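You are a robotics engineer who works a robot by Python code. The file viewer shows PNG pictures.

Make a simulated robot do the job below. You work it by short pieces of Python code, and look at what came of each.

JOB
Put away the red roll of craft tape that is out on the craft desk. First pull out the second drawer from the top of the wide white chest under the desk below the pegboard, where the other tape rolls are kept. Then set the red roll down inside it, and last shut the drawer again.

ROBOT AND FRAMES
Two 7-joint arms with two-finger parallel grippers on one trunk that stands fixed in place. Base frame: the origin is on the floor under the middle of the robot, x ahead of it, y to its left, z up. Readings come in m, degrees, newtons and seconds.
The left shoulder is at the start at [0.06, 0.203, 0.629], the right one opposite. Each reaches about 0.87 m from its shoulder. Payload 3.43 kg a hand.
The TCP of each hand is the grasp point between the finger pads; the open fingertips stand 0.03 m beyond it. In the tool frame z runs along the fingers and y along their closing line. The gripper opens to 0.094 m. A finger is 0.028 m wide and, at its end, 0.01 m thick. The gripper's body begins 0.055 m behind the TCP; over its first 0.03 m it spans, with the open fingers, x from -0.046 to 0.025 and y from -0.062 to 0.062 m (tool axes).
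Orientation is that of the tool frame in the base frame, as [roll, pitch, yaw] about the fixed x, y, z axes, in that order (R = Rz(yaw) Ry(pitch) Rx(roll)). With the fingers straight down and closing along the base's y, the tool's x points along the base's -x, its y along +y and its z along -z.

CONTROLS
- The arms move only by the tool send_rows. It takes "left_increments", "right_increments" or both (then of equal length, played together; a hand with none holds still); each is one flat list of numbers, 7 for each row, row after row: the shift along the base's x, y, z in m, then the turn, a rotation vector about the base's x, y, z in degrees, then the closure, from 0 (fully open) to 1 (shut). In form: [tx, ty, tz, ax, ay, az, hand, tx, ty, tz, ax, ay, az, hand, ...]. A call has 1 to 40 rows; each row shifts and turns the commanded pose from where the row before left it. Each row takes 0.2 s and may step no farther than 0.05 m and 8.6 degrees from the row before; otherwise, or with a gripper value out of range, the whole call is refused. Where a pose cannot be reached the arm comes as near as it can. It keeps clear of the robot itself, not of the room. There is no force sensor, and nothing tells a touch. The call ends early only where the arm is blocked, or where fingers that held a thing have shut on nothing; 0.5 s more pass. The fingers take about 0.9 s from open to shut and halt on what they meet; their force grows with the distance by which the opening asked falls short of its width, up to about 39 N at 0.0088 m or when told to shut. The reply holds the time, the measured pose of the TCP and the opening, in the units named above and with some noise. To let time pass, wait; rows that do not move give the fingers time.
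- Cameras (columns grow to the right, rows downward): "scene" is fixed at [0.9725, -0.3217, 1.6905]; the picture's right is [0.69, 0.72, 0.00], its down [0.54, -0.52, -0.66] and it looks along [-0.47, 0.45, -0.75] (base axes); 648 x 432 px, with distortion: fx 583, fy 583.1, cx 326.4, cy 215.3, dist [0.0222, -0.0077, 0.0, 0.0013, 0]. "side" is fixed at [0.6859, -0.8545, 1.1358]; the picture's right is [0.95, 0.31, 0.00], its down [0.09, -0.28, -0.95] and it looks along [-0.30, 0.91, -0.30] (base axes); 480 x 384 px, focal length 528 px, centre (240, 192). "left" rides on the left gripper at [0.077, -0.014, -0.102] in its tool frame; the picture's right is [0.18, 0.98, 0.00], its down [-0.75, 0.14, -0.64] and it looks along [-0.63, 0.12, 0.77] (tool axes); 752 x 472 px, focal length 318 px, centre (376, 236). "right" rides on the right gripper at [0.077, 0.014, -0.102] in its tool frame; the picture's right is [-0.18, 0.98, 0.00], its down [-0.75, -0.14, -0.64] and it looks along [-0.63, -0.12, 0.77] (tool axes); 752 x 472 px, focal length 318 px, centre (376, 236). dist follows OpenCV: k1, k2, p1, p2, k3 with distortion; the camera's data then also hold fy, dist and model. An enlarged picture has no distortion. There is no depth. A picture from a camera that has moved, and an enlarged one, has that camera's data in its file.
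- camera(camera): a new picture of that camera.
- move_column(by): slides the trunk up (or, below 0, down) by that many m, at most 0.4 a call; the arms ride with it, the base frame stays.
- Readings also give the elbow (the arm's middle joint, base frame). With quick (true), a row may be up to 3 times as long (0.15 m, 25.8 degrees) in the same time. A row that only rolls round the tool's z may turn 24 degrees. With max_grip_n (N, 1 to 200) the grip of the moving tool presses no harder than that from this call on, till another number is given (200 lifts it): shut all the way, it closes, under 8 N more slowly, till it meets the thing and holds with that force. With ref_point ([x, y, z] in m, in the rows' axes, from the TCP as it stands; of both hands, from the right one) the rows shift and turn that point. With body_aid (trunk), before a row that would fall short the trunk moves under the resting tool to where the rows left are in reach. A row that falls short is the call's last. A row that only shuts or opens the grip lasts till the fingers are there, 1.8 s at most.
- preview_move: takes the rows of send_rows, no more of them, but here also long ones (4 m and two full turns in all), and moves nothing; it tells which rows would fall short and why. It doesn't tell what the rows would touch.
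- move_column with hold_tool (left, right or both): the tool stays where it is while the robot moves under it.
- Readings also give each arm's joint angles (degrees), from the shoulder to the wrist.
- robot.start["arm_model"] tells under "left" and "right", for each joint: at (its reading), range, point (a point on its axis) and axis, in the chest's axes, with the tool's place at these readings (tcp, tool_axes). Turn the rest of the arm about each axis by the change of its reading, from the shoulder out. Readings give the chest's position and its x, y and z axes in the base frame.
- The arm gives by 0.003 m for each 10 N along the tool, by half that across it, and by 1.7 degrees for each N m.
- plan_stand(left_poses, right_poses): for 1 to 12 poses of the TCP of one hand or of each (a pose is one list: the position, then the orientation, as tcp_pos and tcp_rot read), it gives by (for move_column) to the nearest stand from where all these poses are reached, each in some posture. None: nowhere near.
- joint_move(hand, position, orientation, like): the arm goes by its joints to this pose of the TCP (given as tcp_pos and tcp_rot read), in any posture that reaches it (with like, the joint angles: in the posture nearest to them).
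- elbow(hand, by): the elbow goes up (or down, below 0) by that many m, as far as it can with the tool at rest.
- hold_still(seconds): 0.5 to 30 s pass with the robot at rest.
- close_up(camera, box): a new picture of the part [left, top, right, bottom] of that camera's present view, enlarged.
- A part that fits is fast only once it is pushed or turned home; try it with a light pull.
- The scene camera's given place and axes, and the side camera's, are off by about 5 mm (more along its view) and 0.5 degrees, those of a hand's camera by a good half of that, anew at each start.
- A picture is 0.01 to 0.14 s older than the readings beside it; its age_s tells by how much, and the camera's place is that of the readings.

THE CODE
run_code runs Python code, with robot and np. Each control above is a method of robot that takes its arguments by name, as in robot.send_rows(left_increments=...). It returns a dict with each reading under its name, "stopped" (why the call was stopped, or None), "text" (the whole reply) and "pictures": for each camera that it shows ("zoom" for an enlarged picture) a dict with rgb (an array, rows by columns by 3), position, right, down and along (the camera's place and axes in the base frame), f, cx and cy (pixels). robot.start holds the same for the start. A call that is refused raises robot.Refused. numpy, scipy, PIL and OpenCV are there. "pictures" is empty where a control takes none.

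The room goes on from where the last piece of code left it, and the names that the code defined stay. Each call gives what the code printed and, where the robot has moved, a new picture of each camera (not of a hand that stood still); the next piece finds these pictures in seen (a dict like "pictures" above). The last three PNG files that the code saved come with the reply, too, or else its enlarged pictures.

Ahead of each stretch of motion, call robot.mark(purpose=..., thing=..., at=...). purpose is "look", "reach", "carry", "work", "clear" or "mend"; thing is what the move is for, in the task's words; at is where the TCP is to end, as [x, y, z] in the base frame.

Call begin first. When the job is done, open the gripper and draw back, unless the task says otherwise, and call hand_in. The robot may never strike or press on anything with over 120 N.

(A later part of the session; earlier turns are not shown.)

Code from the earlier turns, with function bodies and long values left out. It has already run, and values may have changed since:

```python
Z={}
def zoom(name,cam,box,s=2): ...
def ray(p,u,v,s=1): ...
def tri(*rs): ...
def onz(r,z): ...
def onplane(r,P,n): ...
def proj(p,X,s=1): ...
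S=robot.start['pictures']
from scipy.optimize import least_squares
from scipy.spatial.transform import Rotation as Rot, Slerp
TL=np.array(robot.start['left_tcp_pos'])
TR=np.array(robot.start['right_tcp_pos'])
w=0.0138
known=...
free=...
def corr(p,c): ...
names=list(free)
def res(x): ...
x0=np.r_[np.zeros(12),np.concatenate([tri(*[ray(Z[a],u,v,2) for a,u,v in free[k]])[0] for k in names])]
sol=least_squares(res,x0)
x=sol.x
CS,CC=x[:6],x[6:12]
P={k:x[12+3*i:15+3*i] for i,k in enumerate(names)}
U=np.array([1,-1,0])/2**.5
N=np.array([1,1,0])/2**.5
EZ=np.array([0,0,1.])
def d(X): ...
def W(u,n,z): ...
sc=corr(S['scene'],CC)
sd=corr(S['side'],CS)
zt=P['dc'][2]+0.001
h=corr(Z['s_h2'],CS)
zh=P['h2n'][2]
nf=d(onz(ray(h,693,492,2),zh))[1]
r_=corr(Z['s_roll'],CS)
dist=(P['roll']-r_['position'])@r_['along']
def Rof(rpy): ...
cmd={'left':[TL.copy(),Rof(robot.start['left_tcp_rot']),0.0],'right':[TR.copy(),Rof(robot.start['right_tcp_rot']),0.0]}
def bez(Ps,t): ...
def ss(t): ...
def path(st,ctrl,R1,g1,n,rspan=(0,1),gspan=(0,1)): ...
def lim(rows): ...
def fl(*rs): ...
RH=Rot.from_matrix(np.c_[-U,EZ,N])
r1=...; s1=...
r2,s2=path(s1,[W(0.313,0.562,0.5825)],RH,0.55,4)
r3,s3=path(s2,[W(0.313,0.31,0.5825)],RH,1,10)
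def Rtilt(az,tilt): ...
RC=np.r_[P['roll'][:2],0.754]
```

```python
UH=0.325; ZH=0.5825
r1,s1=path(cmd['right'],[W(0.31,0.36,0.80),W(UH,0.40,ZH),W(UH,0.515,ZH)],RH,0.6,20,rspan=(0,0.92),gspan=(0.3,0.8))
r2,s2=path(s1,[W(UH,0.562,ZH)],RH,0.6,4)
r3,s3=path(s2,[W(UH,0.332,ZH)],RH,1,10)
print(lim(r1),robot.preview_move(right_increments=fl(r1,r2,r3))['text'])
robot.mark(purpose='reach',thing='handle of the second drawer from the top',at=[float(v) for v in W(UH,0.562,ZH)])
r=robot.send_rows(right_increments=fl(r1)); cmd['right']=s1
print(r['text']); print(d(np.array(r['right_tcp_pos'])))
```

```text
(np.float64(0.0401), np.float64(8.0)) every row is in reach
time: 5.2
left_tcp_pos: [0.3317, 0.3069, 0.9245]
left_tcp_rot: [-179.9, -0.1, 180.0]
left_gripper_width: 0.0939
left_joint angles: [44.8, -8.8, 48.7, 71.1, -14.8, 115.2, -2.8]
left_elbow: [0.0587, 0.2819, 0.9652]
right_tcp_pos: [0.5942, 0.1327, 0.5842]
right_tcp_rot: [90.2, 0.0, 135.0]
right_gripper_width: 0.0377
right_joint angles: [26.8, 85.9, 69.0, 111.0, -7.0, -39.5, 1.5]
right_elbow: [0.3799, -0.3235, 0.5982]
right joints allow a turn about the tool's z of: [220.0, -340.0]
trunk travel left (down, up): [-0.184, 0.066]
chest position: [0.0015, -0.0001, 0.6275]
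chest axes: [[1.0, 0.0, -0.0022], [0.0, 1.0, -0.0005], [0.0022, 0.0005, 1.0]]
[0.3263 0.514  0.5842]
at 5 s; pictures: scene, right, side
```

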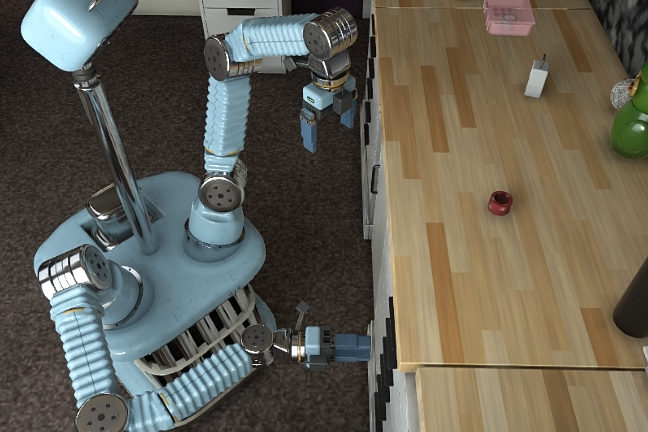

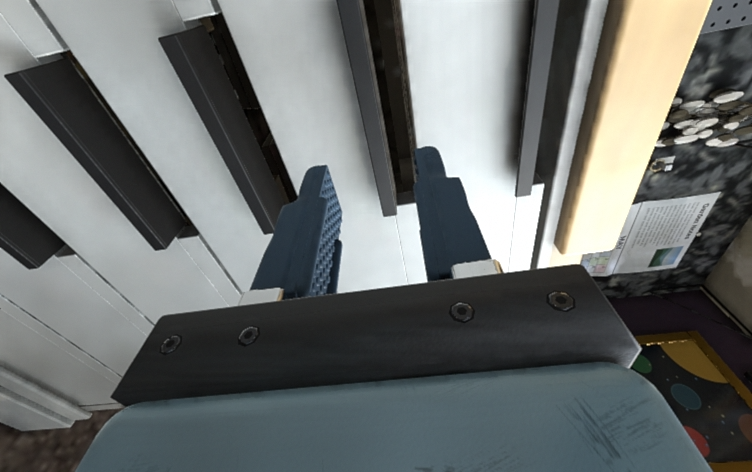

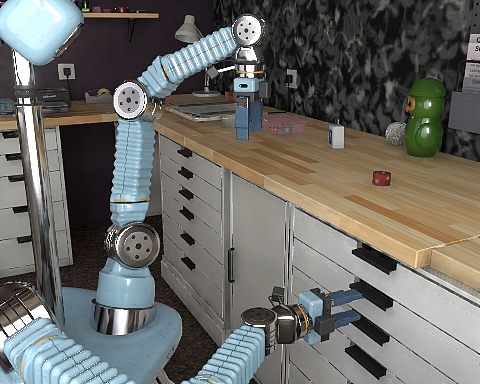

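```python
pr=seen['right']
for nm,X in dict(h2n=P['h2n'],h2nb=P['h2n']-[0,0,0.009],h1n=P['h1n'],h3f=P['h3f'],dc=P['dc']).items(): print(nm,proj(pr,X))
zoom('c_pre','scene',[320,305,428,377])
zoom('s_pre','side',[320,270,400,334])
zoom('r_pre','right',[280,110,480,235])
T=np.array(r['right_tcp_pos'])
for nm,C in(('c_pre',CC),('s_pre',CS),('r_pre',np.zeros(6))):
    p=corr(Z[nm],C)
    print(nm,[proj(p,T+0.03*N+su*0.0138*U+sz*0.019*EZ,2) for su in(1,-1) for sz in(1,-1)],proj(p,P['h2n'],2))
```

```text
h2n [394.5753 217.2065]
h2nb [380.9096 219.1926]
h1n [526.0378 197.0723]
h3f [170.1056  34.8839]
dc [609.013  250.0947]
c_pre (436, 648, 3) {'f': 3503.6, 'cx': 38.4, 'cy': -536.2}
s_pre (384, 480, 3) {'f': 3165.1, 'cx': -480.0, 'cy': -468.0}
r_pre (472, 752, 3) {'f': 1195.4, 'cx': 361.0, 'cy': 474.8}
c_pre [array([617.5997, 542.4483]), array([604.8193, 646.6423]), array([612.3321, 397.5899]), array([599.8595, 503.6309])] [823.7872 762.4794]
s_pre [array([511.7765, 335.2682]), array([496.9138, 531.0232]), array([409.1824, 266.6373]), array([395.6694, 458.9949])] [789.1339 453.5433]
r_pre [array([1047.4281,  703.6242]), array([487.0635, 787.2278]), array([1002.6302,  318.3398]), array([375.9812, 424.0806])] [861.6973 808.2616]
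at 5 s; pictures: c_pre.png, s_pre.png, r_pre.png
```

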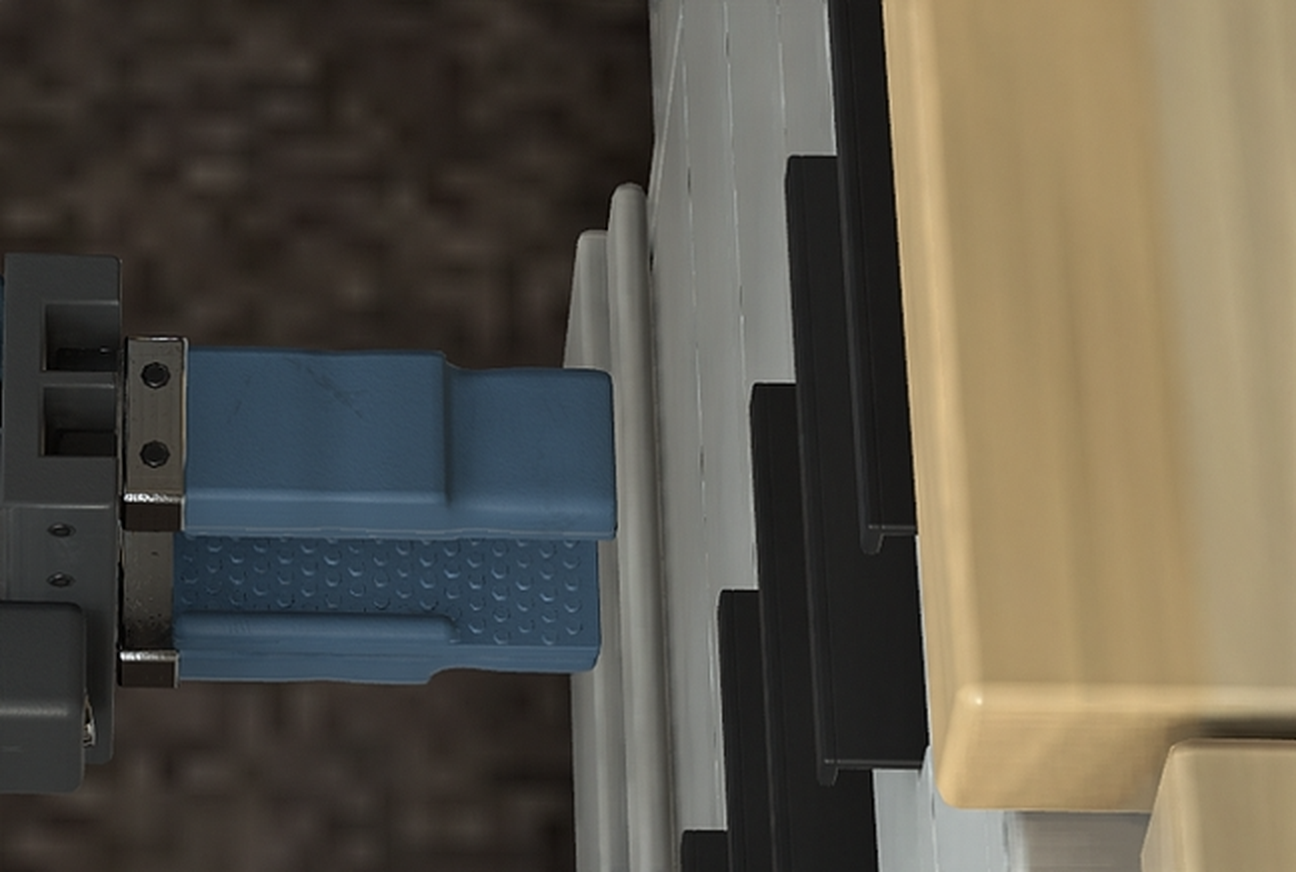

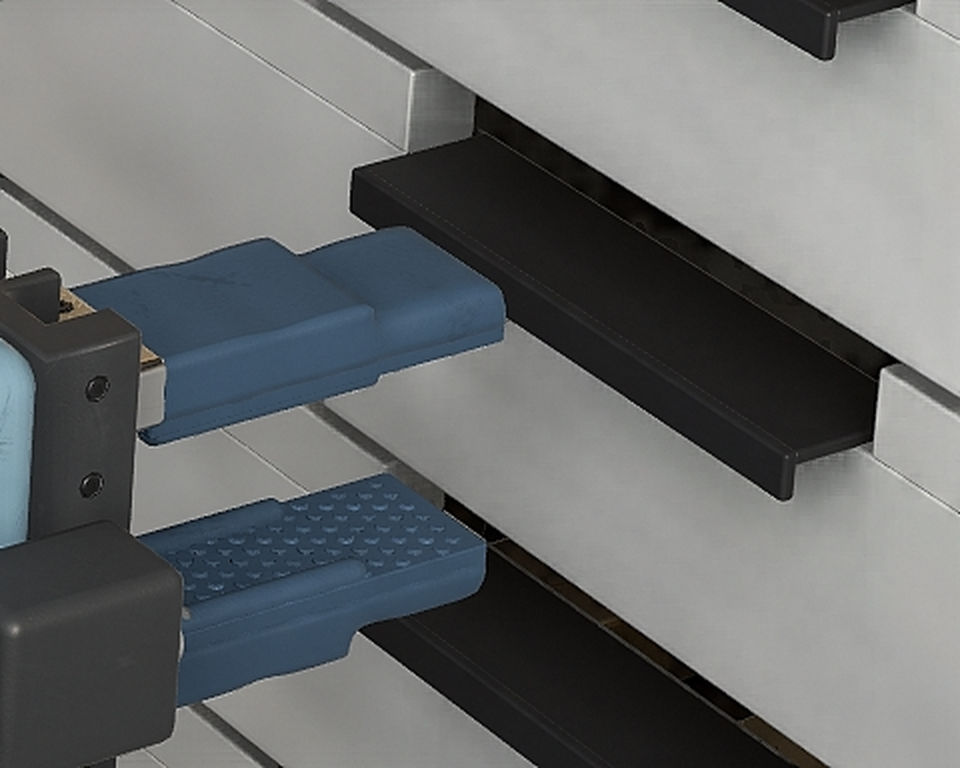

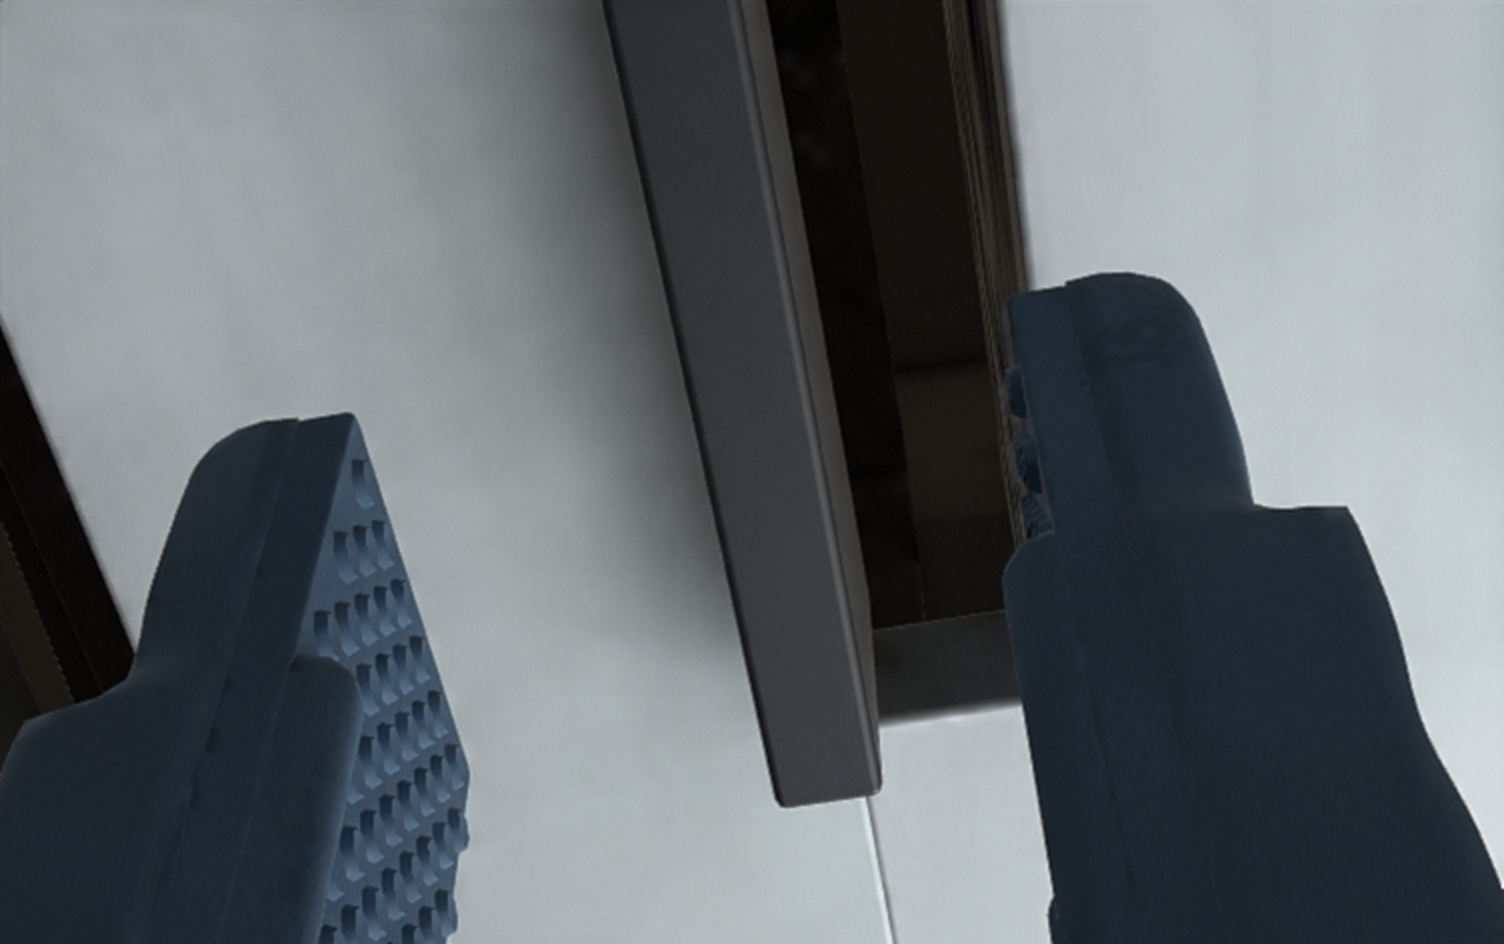

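```python
r2,s2=path(cmd['right'],[W(UH,0.563,ZH)],RH,0.6,5)
r=robot.send_rows(right_increments=fl(r2,[[0,0,0,0,0,0,1]])); s2[2]=1.0; cmd['right']=s2
print(r['text']); print(d(np.array(r['right_tcp_pos'])))
zoom('s_pre','side',[320,270,400,334]);
```

```text
time: 7.3
left_tcp_pos: [0.3318, 0.3071, 0.9244]
left_tcp_rot: [-179.9, -0.1, 180.0]
left_gripper_width: 0.0939
left_joint angles: [44.8, -8.8, 48.7, 71.1, -14.8, 115.2, -2.9]
left_elbow: [0.0587, 0.2819, 0.9652]
right_tcp_pos: [0.6292, 0.1681, 0.5838]
right_tcp_rot: [90.2, 0.0, 135.1]
right_gripper_width: 0.0096
right_joint angles: [20.3, 87.9, 68.9, 100.3, -6.9, -35.5, 2.1]
right_elbow: [0.394, -0.2856, 0.5973]
right joints allow a turn about the tool's z of: [220.0, -350.0]
trunk travel left (down, up): [-0.184, 0.066]
chest position: [0.0012, -0.0006, 0.6268]
chest axes: [[1.0, 0.0, -0.0024], [0.0, 1.0, -0.0007], [0.0024, 0.0007, 1.0]]
[0.326  0.5638 0.5838]
s_pre (384, 480, 3) {'f': 3165.1, 'cx': -480.0, 'cy': -468.0}
at 7 s; pictures: scene, right, side, s_pre.png
```

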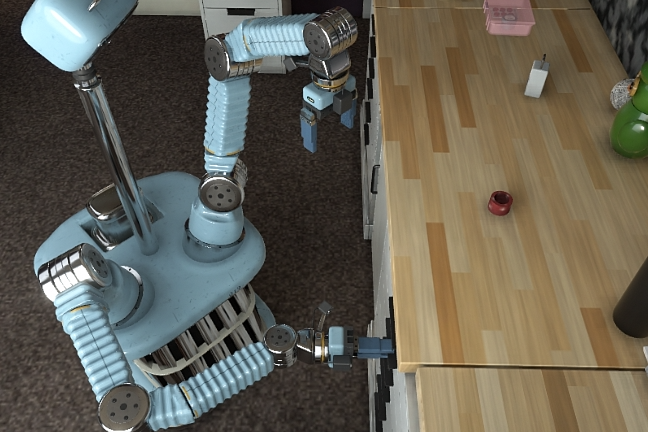

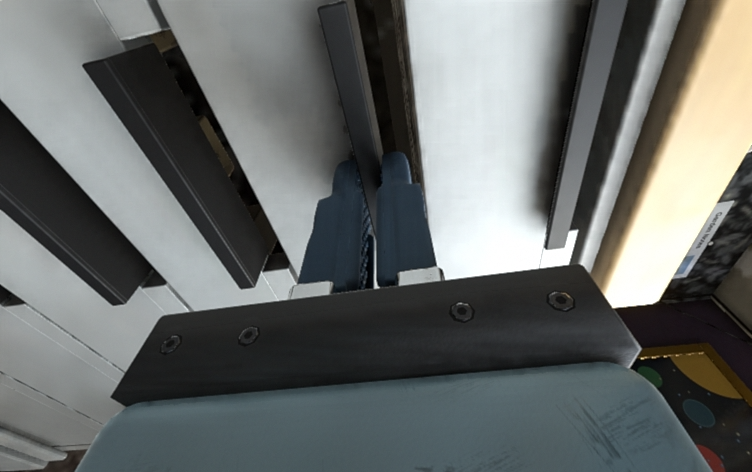

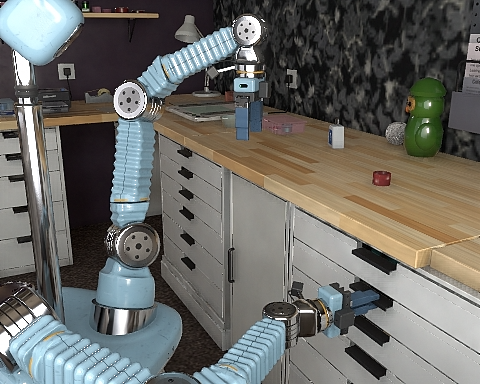

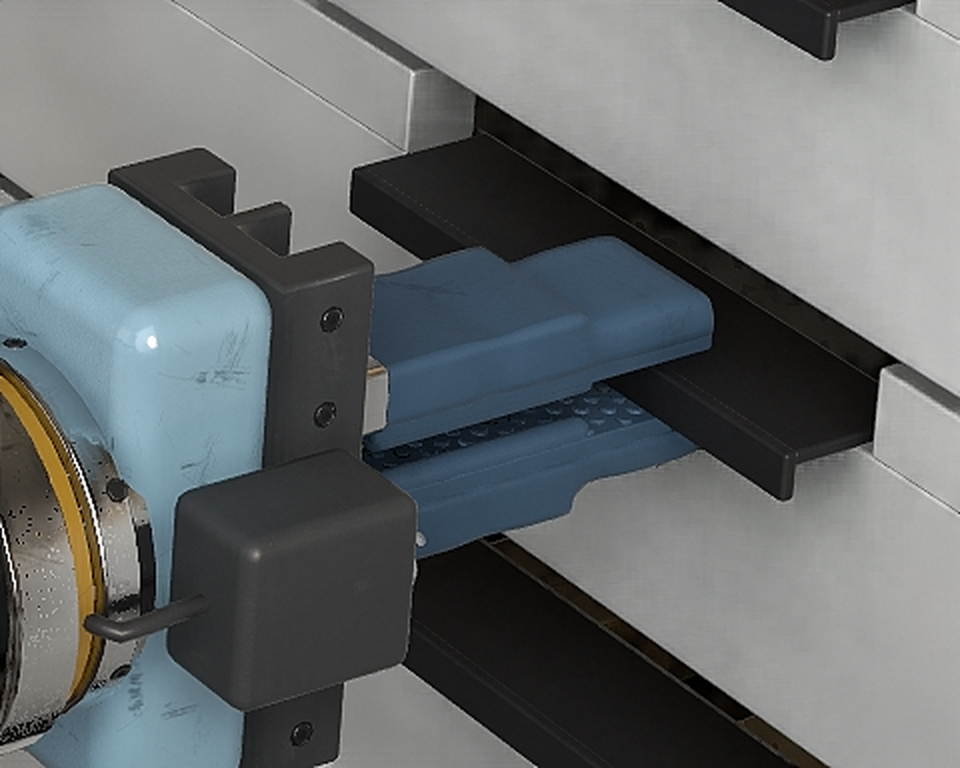

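```python
r3,s3=path(cmd['right'],[W(UH,0.343,ZH)],RH,1.0,15)
pv=robot.preview_move(right_increments=fl(r3))['text']; print(pv)
assert 'every row' in pv
robot.mark(purpose='work',thing='second drawer from the top: pull it out',at=[float(v) for v in s3[0]])
r=robot.send_rows(right_increments=fl(r3)); cmd['right']=s3
print(r['text']); print(d(np.array(r['right_tcp_pos'])))
zoom('c_dr','scene',[230,230,450,432]);
zoom('s_dr','side',[170,220,480,384]);
```

```text
every row is in reach
time: 10.8
left_tcp_pos: [0.3307, 0.3064, 0.9244]
left_tcp_rot: [180.0, -0.1, 180.0]
left_gripper_width: 0.0939
left_joint angles: [44.8, -8.8, 48.7, 71.3, -14.8, 115.1, -2.8]
left_elbow: [0.0604, 0.2838, 0.9653]
right_tcp_pos: [0.4731, 0.0122, 0.5847]
right_tcp_rot: [89.9, 0.0, 135.1]
right_gripper_width: 0.0096
right_joint angles: [51.5, 79.2, 70.2, 143.1, -9.5, -46.3, 0.6]
right_elbow: [0.2985, -0.4501, 0.5938]
right joints allow a turn about the tool's z of: [230.0, -330.0]
trunk travel left (down, up): [-0.184, 0.066]
chest position: [0.001, 0.0004, 0.6278]
chest axes: [[1.0, 0.0, -0.0018], [0.0, 1.0, -0.0002], [0.0018, 0.0002, 1.0]]
[0.3259 0.3432 0.5847]
c_dr (436, 648, 3) {'f': 1263.1, 'cx': 294.6, 'cy': -31.9}
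s_dr (384, 480, 3) {'f': 816.8, 'cx': 108.4, 'cy': 86.7}
at 11 s; pictures: scene, right, side, c_dr.png, s_dr.png
```

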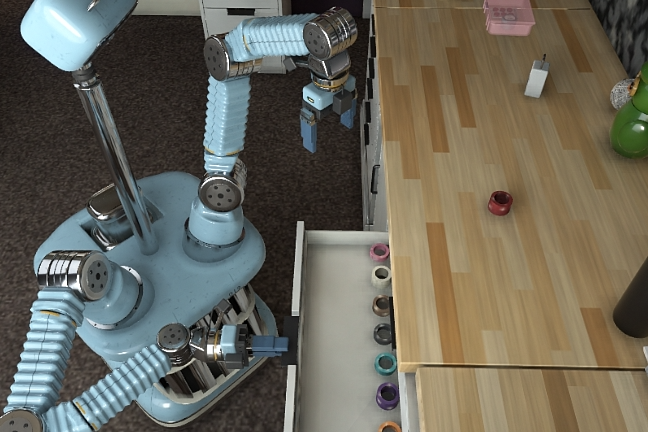

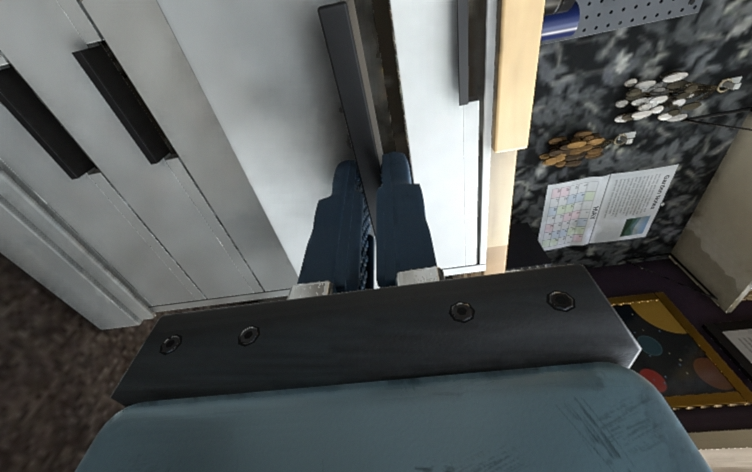

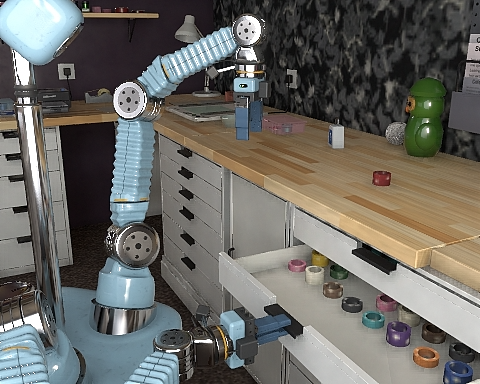

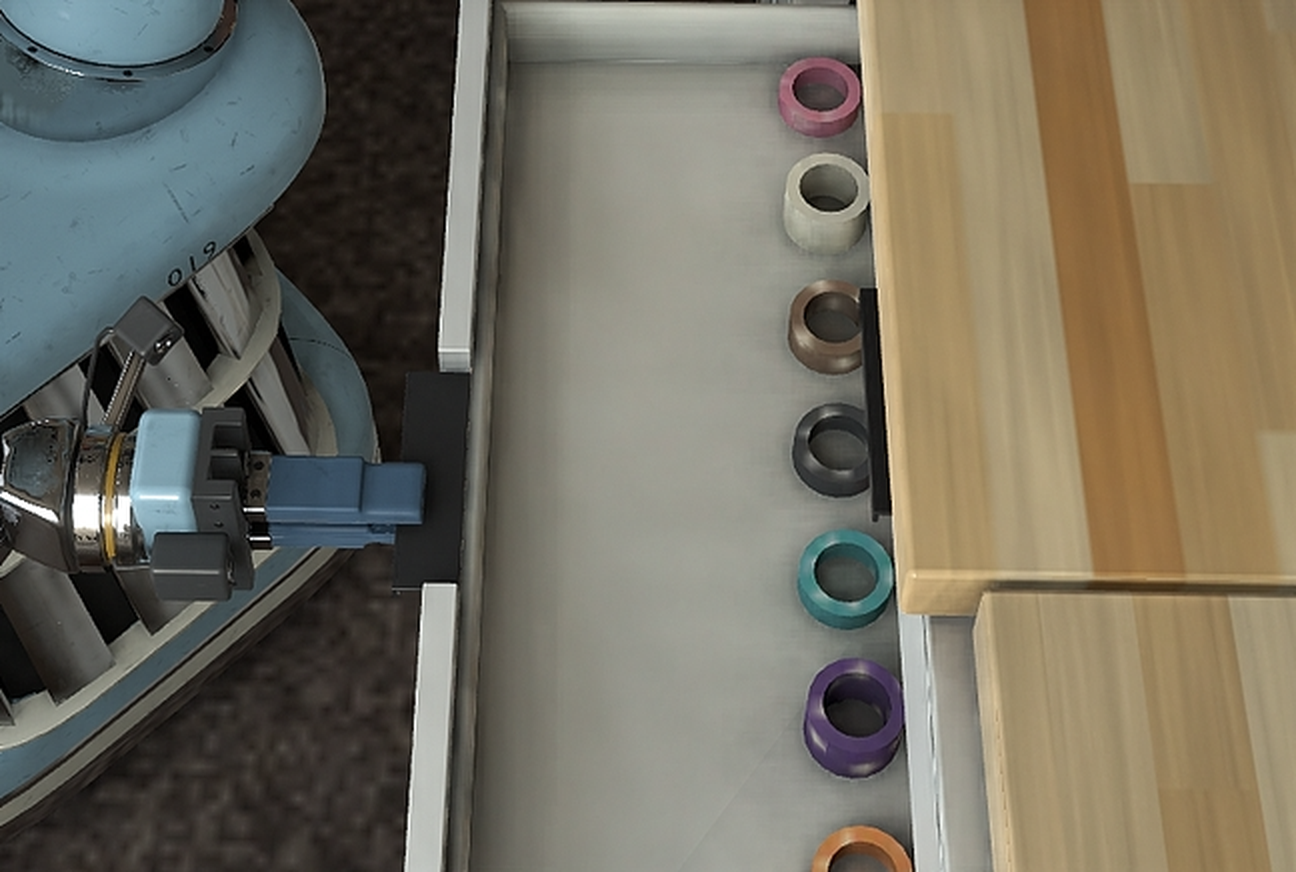

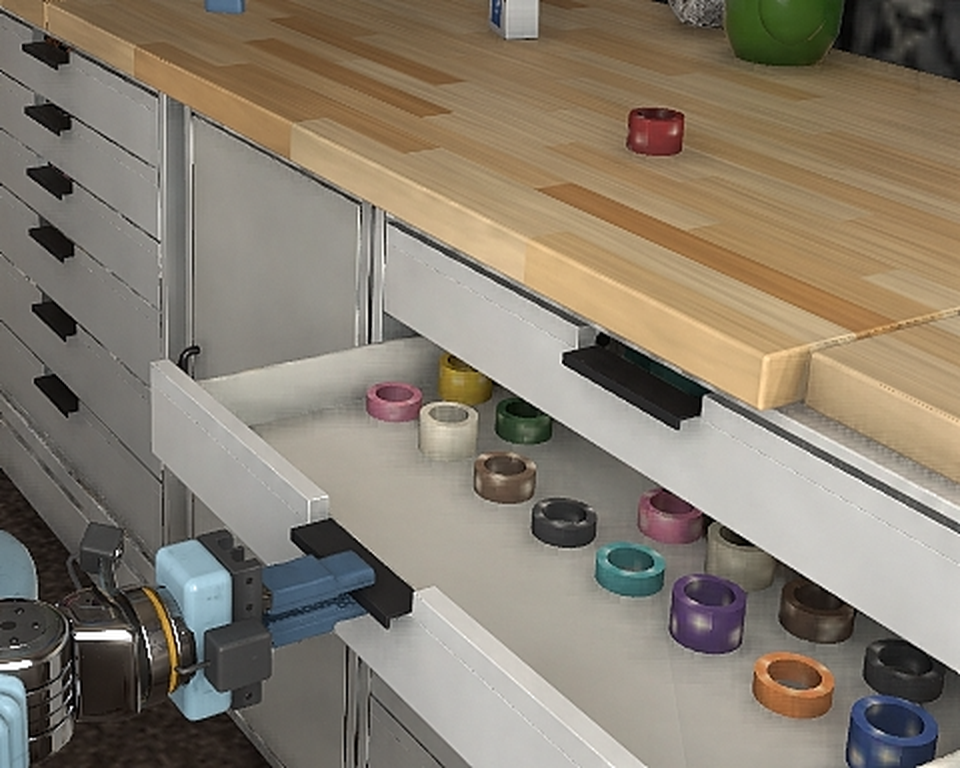

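```python
zoom('c_dr2','scene',[325,305,433,377]);
zoom('s_dr2','side',[318,272,398,336]);
```

```text
c_dr2 (436, 648, 3) {'f': 3503.6, 'cx': 8.6, 'cy': -536.0}
s_dr2 (384, 480, 3) {'f': 3165.1, 'cx': -468.0, 'cy': -480.0}
at 11 s; pictures: c_dr2.png, s_dr2.png
```

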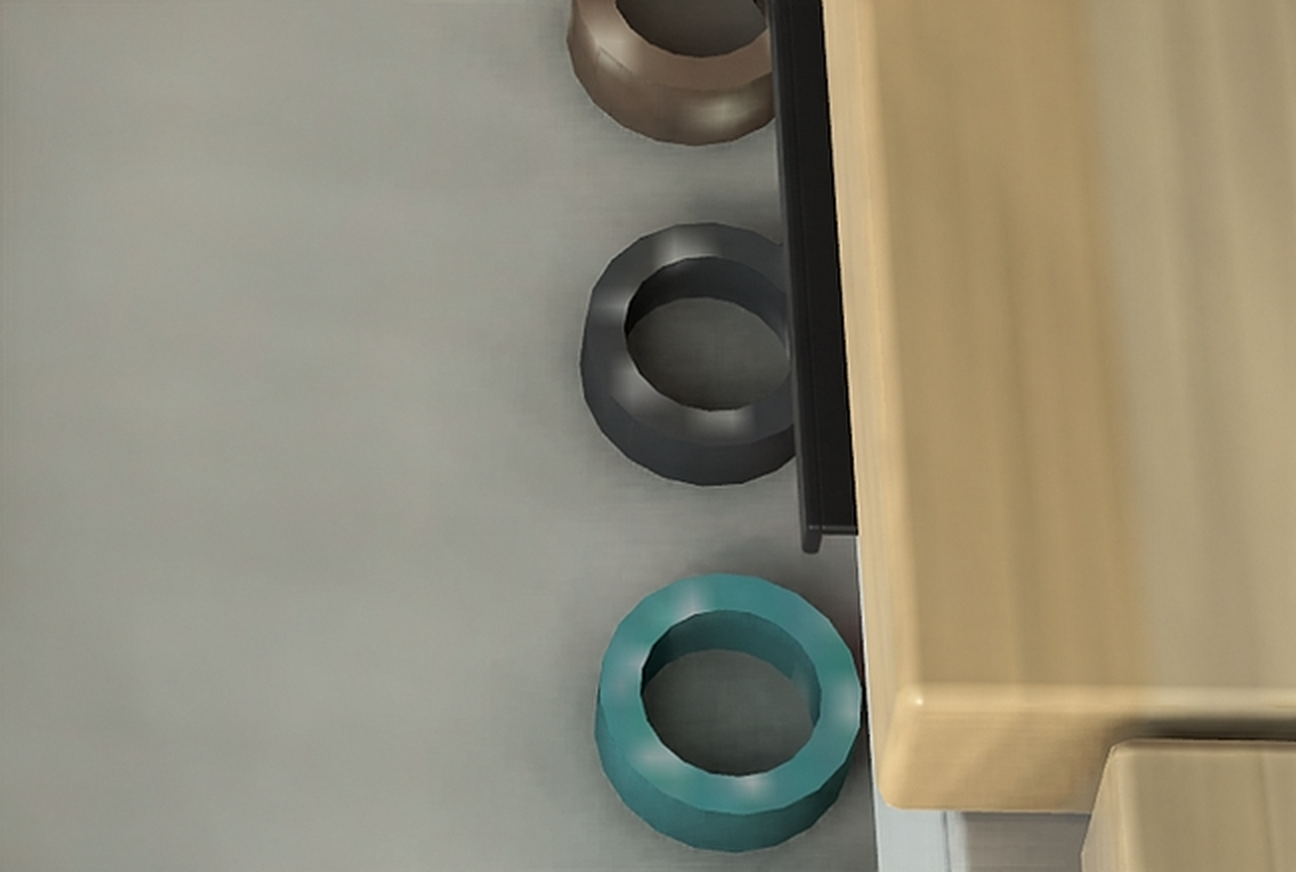

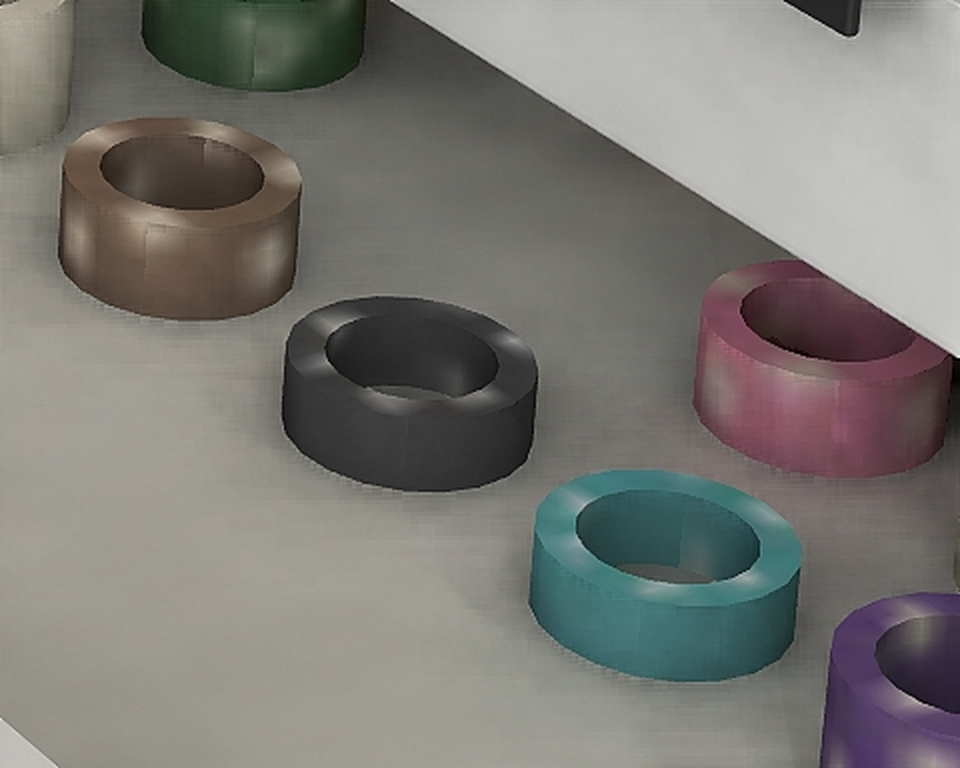

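```python
a=corr(Z['c_dr2'],CC); b=corr(Z['s_dr2'],CS)
def bottom(p,top,vtop,vbot):
    th=np.linspace(0,2*np.pi,200); circ=np.c_[np.cos(th),np.sin(th),0*th]
    f=lambda x:[min(proj(p,top+x[0]*c,2)[1] for c in circ)-vtop[0], max(proj(p,top+x[0]*c,2)[0] for c in circ)-min(proj(p,top+x[0]*c,2)[0] for c in circ)-vtop[1], max(proj(p,top+x[0]*c-x[1]*EZ,2)[1] for c in circ)-vbot]
    return least_squares(f,[0.023,0.02]).x
for nm,ua,ub,vt,vb in(('teal',(731,692),(668,537),(470,267),681),('grey',(711,333),(412,357),(296,252),491)):
    X,e=tri(ray(a,*ua,2),ray(b,*ub,2)); rh=bottom(b,X,vt,vb); print(nm,d(X),e,rh,'floor',X[2]-rh[1])
rh=bottom(corr(Z['s_roll'],CS),P['roll'],(296,217),484); print('red',rh,'desk',P['roll'][2]-rh[1])
a1=corr(Z['c_dr'],CC)
for uv in[(508,62),(495,400),(780,100),(785,205),(790,330)]: print(uv,d(onz(ray(a1,*uv,2),0.531)))
print('side wall top',d(tri(ray(a1,500,8,2),ray(corr(Z['s_dr'],CS),190,381,2))[0]))
```

```text
teal [0.3407 0.5775 0.5505] [0.0001, 0.0001] [0.0229 0.0147] floor 0.5358058801657517
grey [0.2699 0.5773 0.551 ] [0.0001, 0.0001] [0.023  0.0147] floor 0.536337723963582
red [0.023  0.0299] desk 0.7393148434253669
(508, 62) [0.0133 0.3992 0.531 ]
(495, 400) [0.2365 0.4009 0.531 ]
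(780, 100) [0.0381 0.5558 0.531 ]
(785, 205) [0.1108 0.5563 0.531 ]
(790, 330) [0.1913 0.5563 0.531 ]
side wall top [0.0241 0.397  0.593 ]
at 11 s; pictures: none, as the robot has not moved
```

```python
RG=Rtilt(28,26); zg=RG.as_matrix()[:,2]
RC=np.r_[P['roll'][:2],0.757]; G=RC-0.0215*zg
l1,t1=path(cmd['left'],[G-0.16*zg,G-0.065*zg],RG,0.2,14,rspan=(0,0.8),gspan=(0.4,0.8))
l2,t2=path(t1,[G],RG,0.2,5)
D=W(0.16,0.48,0.757-0.2033)-0.0215*zg
l3,t3=path(t2,[G+[0,0,0.12],np.r_[D[:2],0.93],np.r_[D[:2],0.85],D+[0,0,0.04]],RG,1,20)
l4,t4=path(t3,[D],RG,1,1)
print(G,D,lim(l1),lim(l3))
pv=robot.preview_move(left_increments=fl(l1,l2,l3,l4))['text']; print(pv)
if 'every row' in pv:
    robot.mark(purpose='reach',thing='red roll of craft tape',at=[float(v) for v in G])
    r=robot.send_rows(left_increments=fl(l1)); cmd['left']=t1
    print(r['text'],t1[0],RG.as_euler('xyz',degrees=True))
```

```text
[0.6193 0.5271 0.7763] [0.4442 0.2218 0.573 ] (np.float64(0.0434), np.float64(5.09)) (np.float64(0.0448), np.float64(0.0))
every row is in reach
time: 14.7
left_tcp_pos: [0.5923, 0.5117, 0.8369]
left_tcp_rot: [-180.0, 26.2, -152.1]
left_gripper_width: 0.0763
left_joint angles: [28.8, 33.2, 43.0, 31.3, -53.6, 91.1, 11.1]
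left_elbow: [0.255, 0.3676, 0.8564]
right_tcp_pos: [0.4728, 0.0118, 0.5847]
right_tcp_rot: [90.0, 0.0, 135.1]
right_gripper_width: 0.0096
right_joint angles: [51.7, 79.1, 70.2, 143.2, -9.5, -46.1, 0.7]
right_elbow: [0.2993, -0.4494, 0.5928]
left joints allow a turn about the tool's z of: [180.0, -160.0]
trunk travel left (down, up): [-0.184, 0.066]
chest position: [0.0014, 0.0006, 0.6277]
chest axes: [[1.0, 0.0, -0.0023], [0.0, 1.0, -0.0005], [0.0023, 0.0005, 1.0]] [0.5941 0.5137 0.8347] [-180.   26. -152.]
at 15 s; pictures: scene, left, side
```

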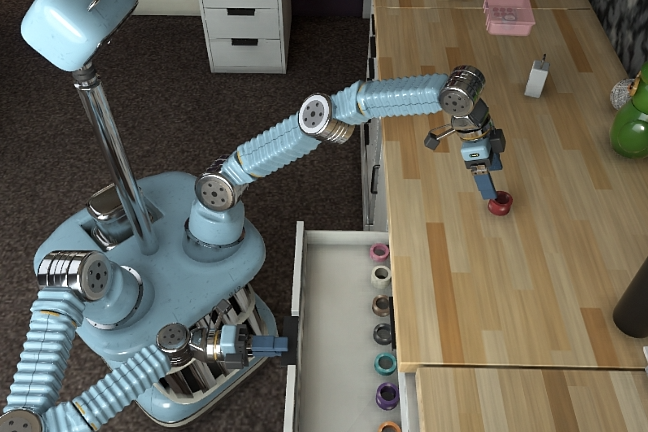

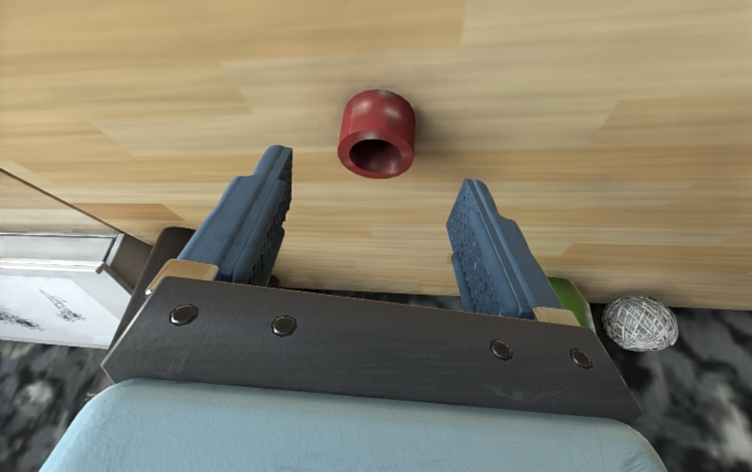

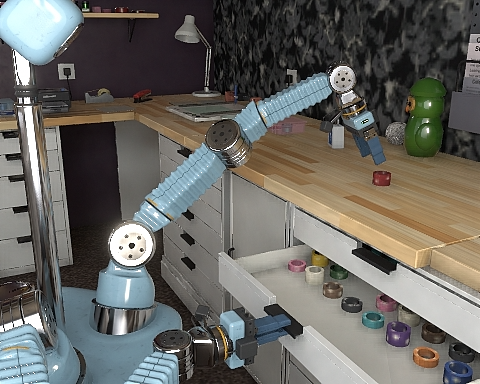

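```python
zoom('l_pre','left',[260,70,500,220]);zoom('s_g','side',[335,130,415,194]);zoom('c_g','scene',[440,150,548,222])
T=np.array(r['left_tcp_pos']); Rm=Rof(r['left_tcp_rot']).as_matrix(); hw=r['left_gripper_width']/2
for nm,C in(('l_pre',np.zeros(6)),('s_g',CS),('c_g',CC)):
    p=corr(Z[nm],C)
    print(nm,[(sx,sy,proj(p,T+Rm@[sx*0.0138,sy*hw,0.03],2).round()) for sx in(1,-1) for sy in(1,-1)],proj(p,P['roll'],2))
print(Z['l_pre']['position'],seen['left']['position'])
```

```text
l_pre (472, 752, 3) {'f': 996.1, 'cx': 363.5, 'cy': 521.1}
s_g (384, 480, 3) {'f': 3165.1, 'cx': -570.0, 'cy': 372.0}
c_g (436, 648, 3) {'f': 3524.9, 'cx': -685.9, 'cy': 394.9}
l_pre [(1, 1, array([1262.,  630.])), (1, -1, array([207., 443.])), (-1, 1, array([1142.,  927.])), (-1, -1, array([199., 779.]))] [715.999  506.1171]
s_g [(1, 1, array([340., 329.])), (1, -1, array([482., 414.])), (-1, 1, array([449., 271.])), (-1, -1, array([597., 352.]))] [566.3089 515.179 ]
c_g [(1, 1, array([586., 256.])), (1, -1, array([524., 558.])), (-1, 1, array([743., 238.])), (-1, -1, array([686., 542.]))] [741.1392 587.2427]
[0.4989 0.447  0.8944] [0.4989 0.447  0.8944]
at 15 s; pictures: l_pre.png, s_g.png, c_g.png
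```

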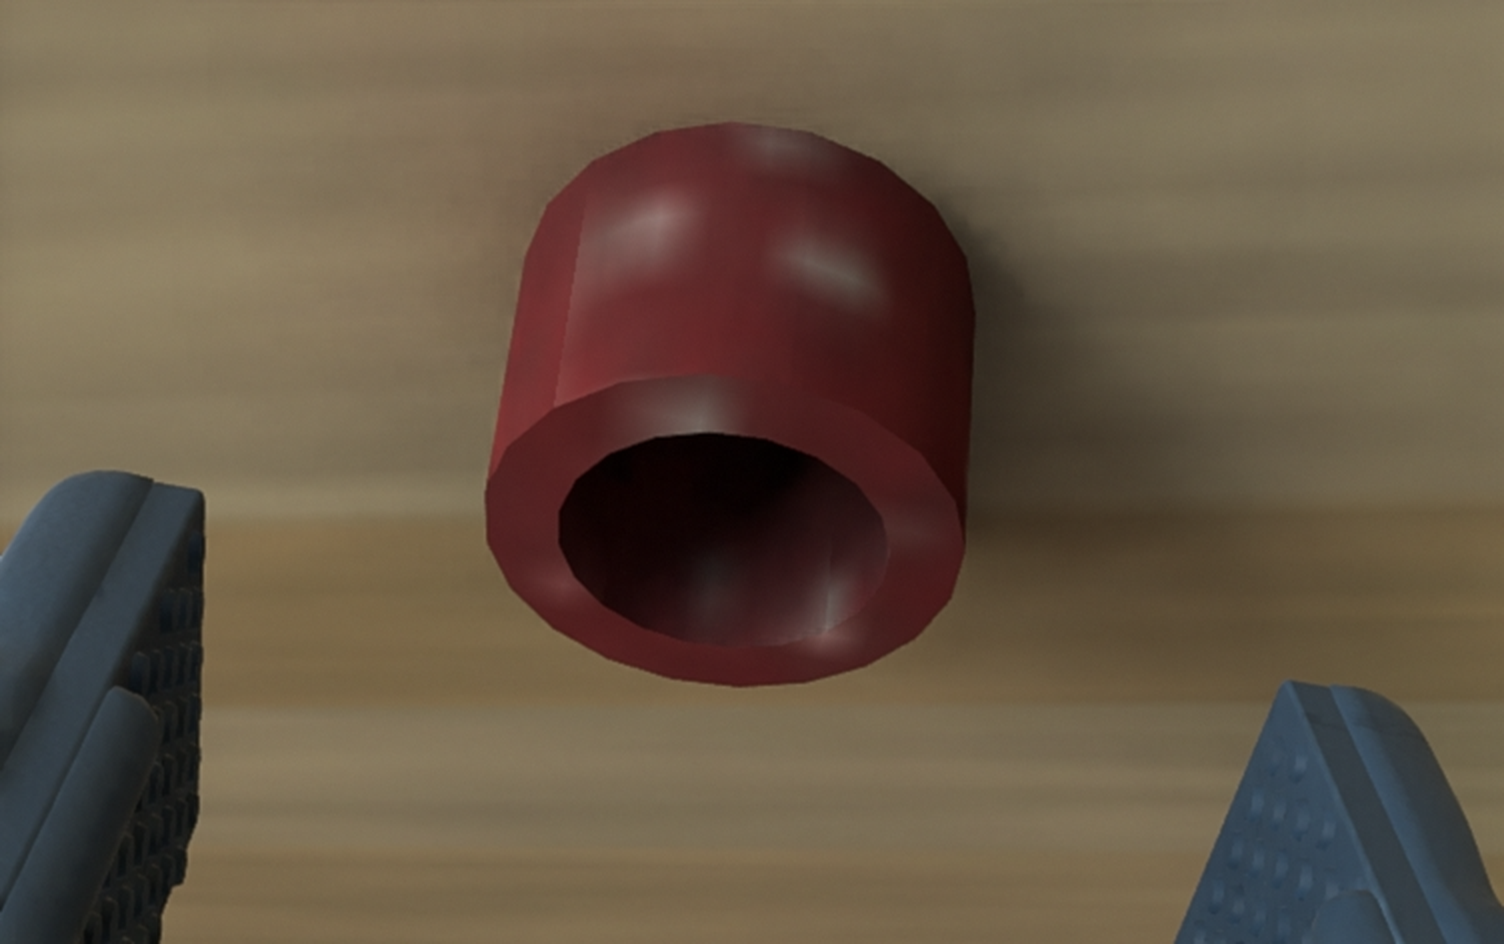

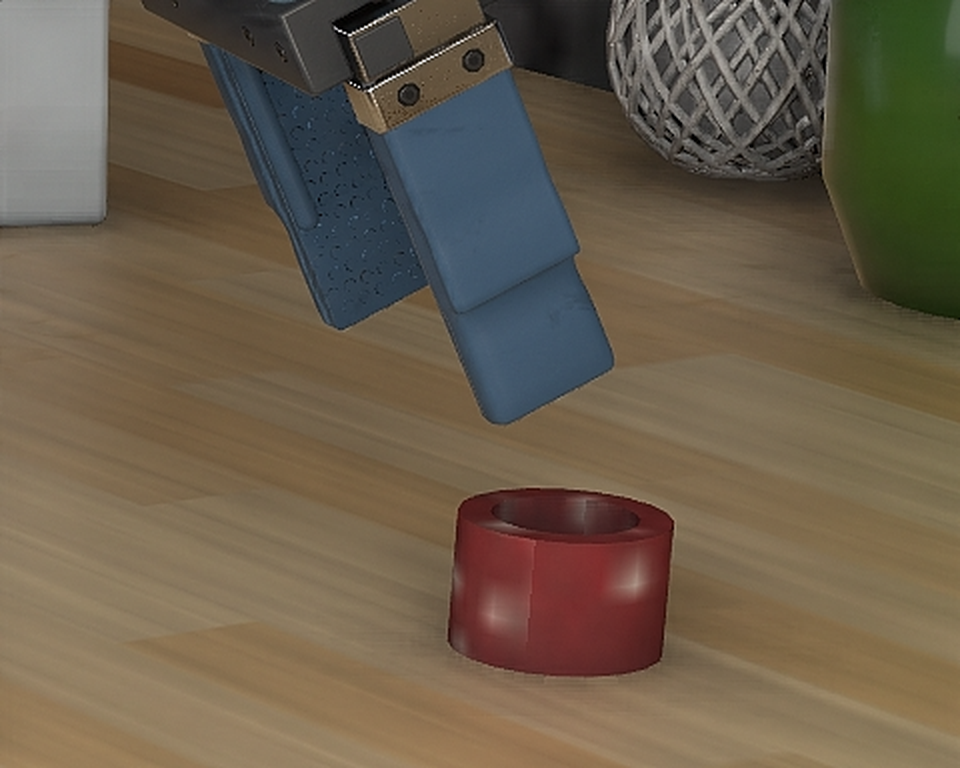

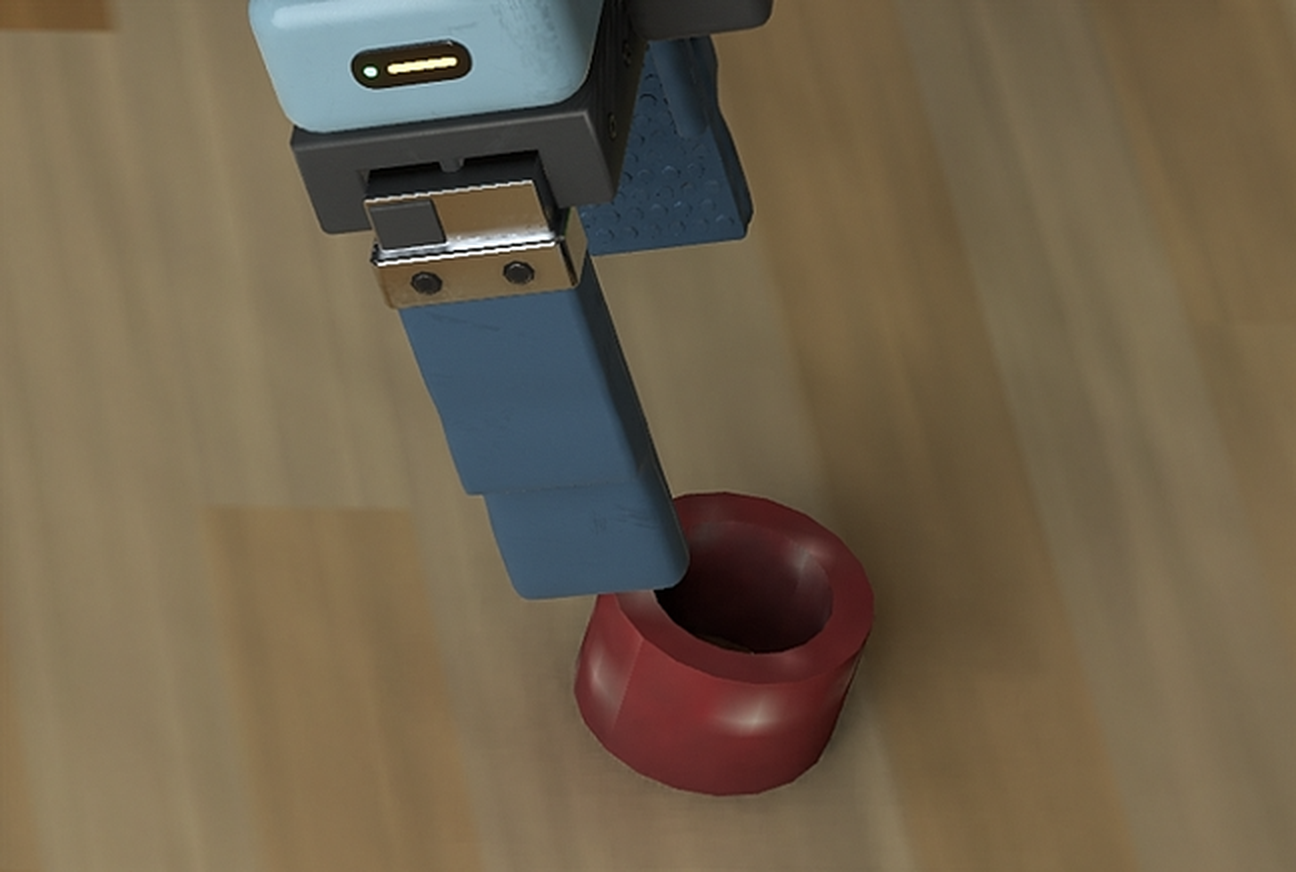

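```python
l2,t2=path(cmd['left'],[G+[0.0008,0.001,-0.0005]],RG,0.2,5)
r=robot.send_rows(left_increments=fl(l2,[[0,0,0,0,0,0,1]]),max_grip_n=18); t2[2]=1.0; cmd['left']=t2
print(r['text'],G); Gm=np.array(r['left_tcp_pos'])
zoom('s_g','side',[335,130,415,194]);
```

```text
time: 18.5
left_tcp_pos: [0.6191, 0.5271, 0.7774]
left_tcp_rot: [179.9, 25.8, -152.1]
left_gripper_width: 0.0412
left_joint angles: [34.3, 36.7, 46.9, 37.6, -55.9, 84.1, 13.9]
left_elbow: [0.2619, 0.3917, 0.8409]
right_tcp_pos: [0.4729, 0.0119, 0.5847]
right_tcp_rot: [90.0, 0.0, 135.1]
right_gripper_width: 0.0096
right_joint angles: [51.6, 79.0, 70.3, 143.2, -9.4, -46.1, 0.7]
right_elbow: [0.2993, -0.4494, 0.5928]
left joints allow a turn about the tool's z of: [190.0, -160.0]
trunk travel left (down, up): [-0.184, 0.066]
chest position: [0.0011, -0.0006, 0.6275]
chest axes: [[1.0, 0.0, -0.0025], [0.0, 1.0, -0.0006], [0.0025, 0.0006, 1.0]] [0.6193 0.5271 0.7763]
s_g (384, 480, 3) {'f': 3165.1, 'cx': -570.0, 'cy': 372.0}
at 18 s; pictures: scene, left, side, s_g.png
```

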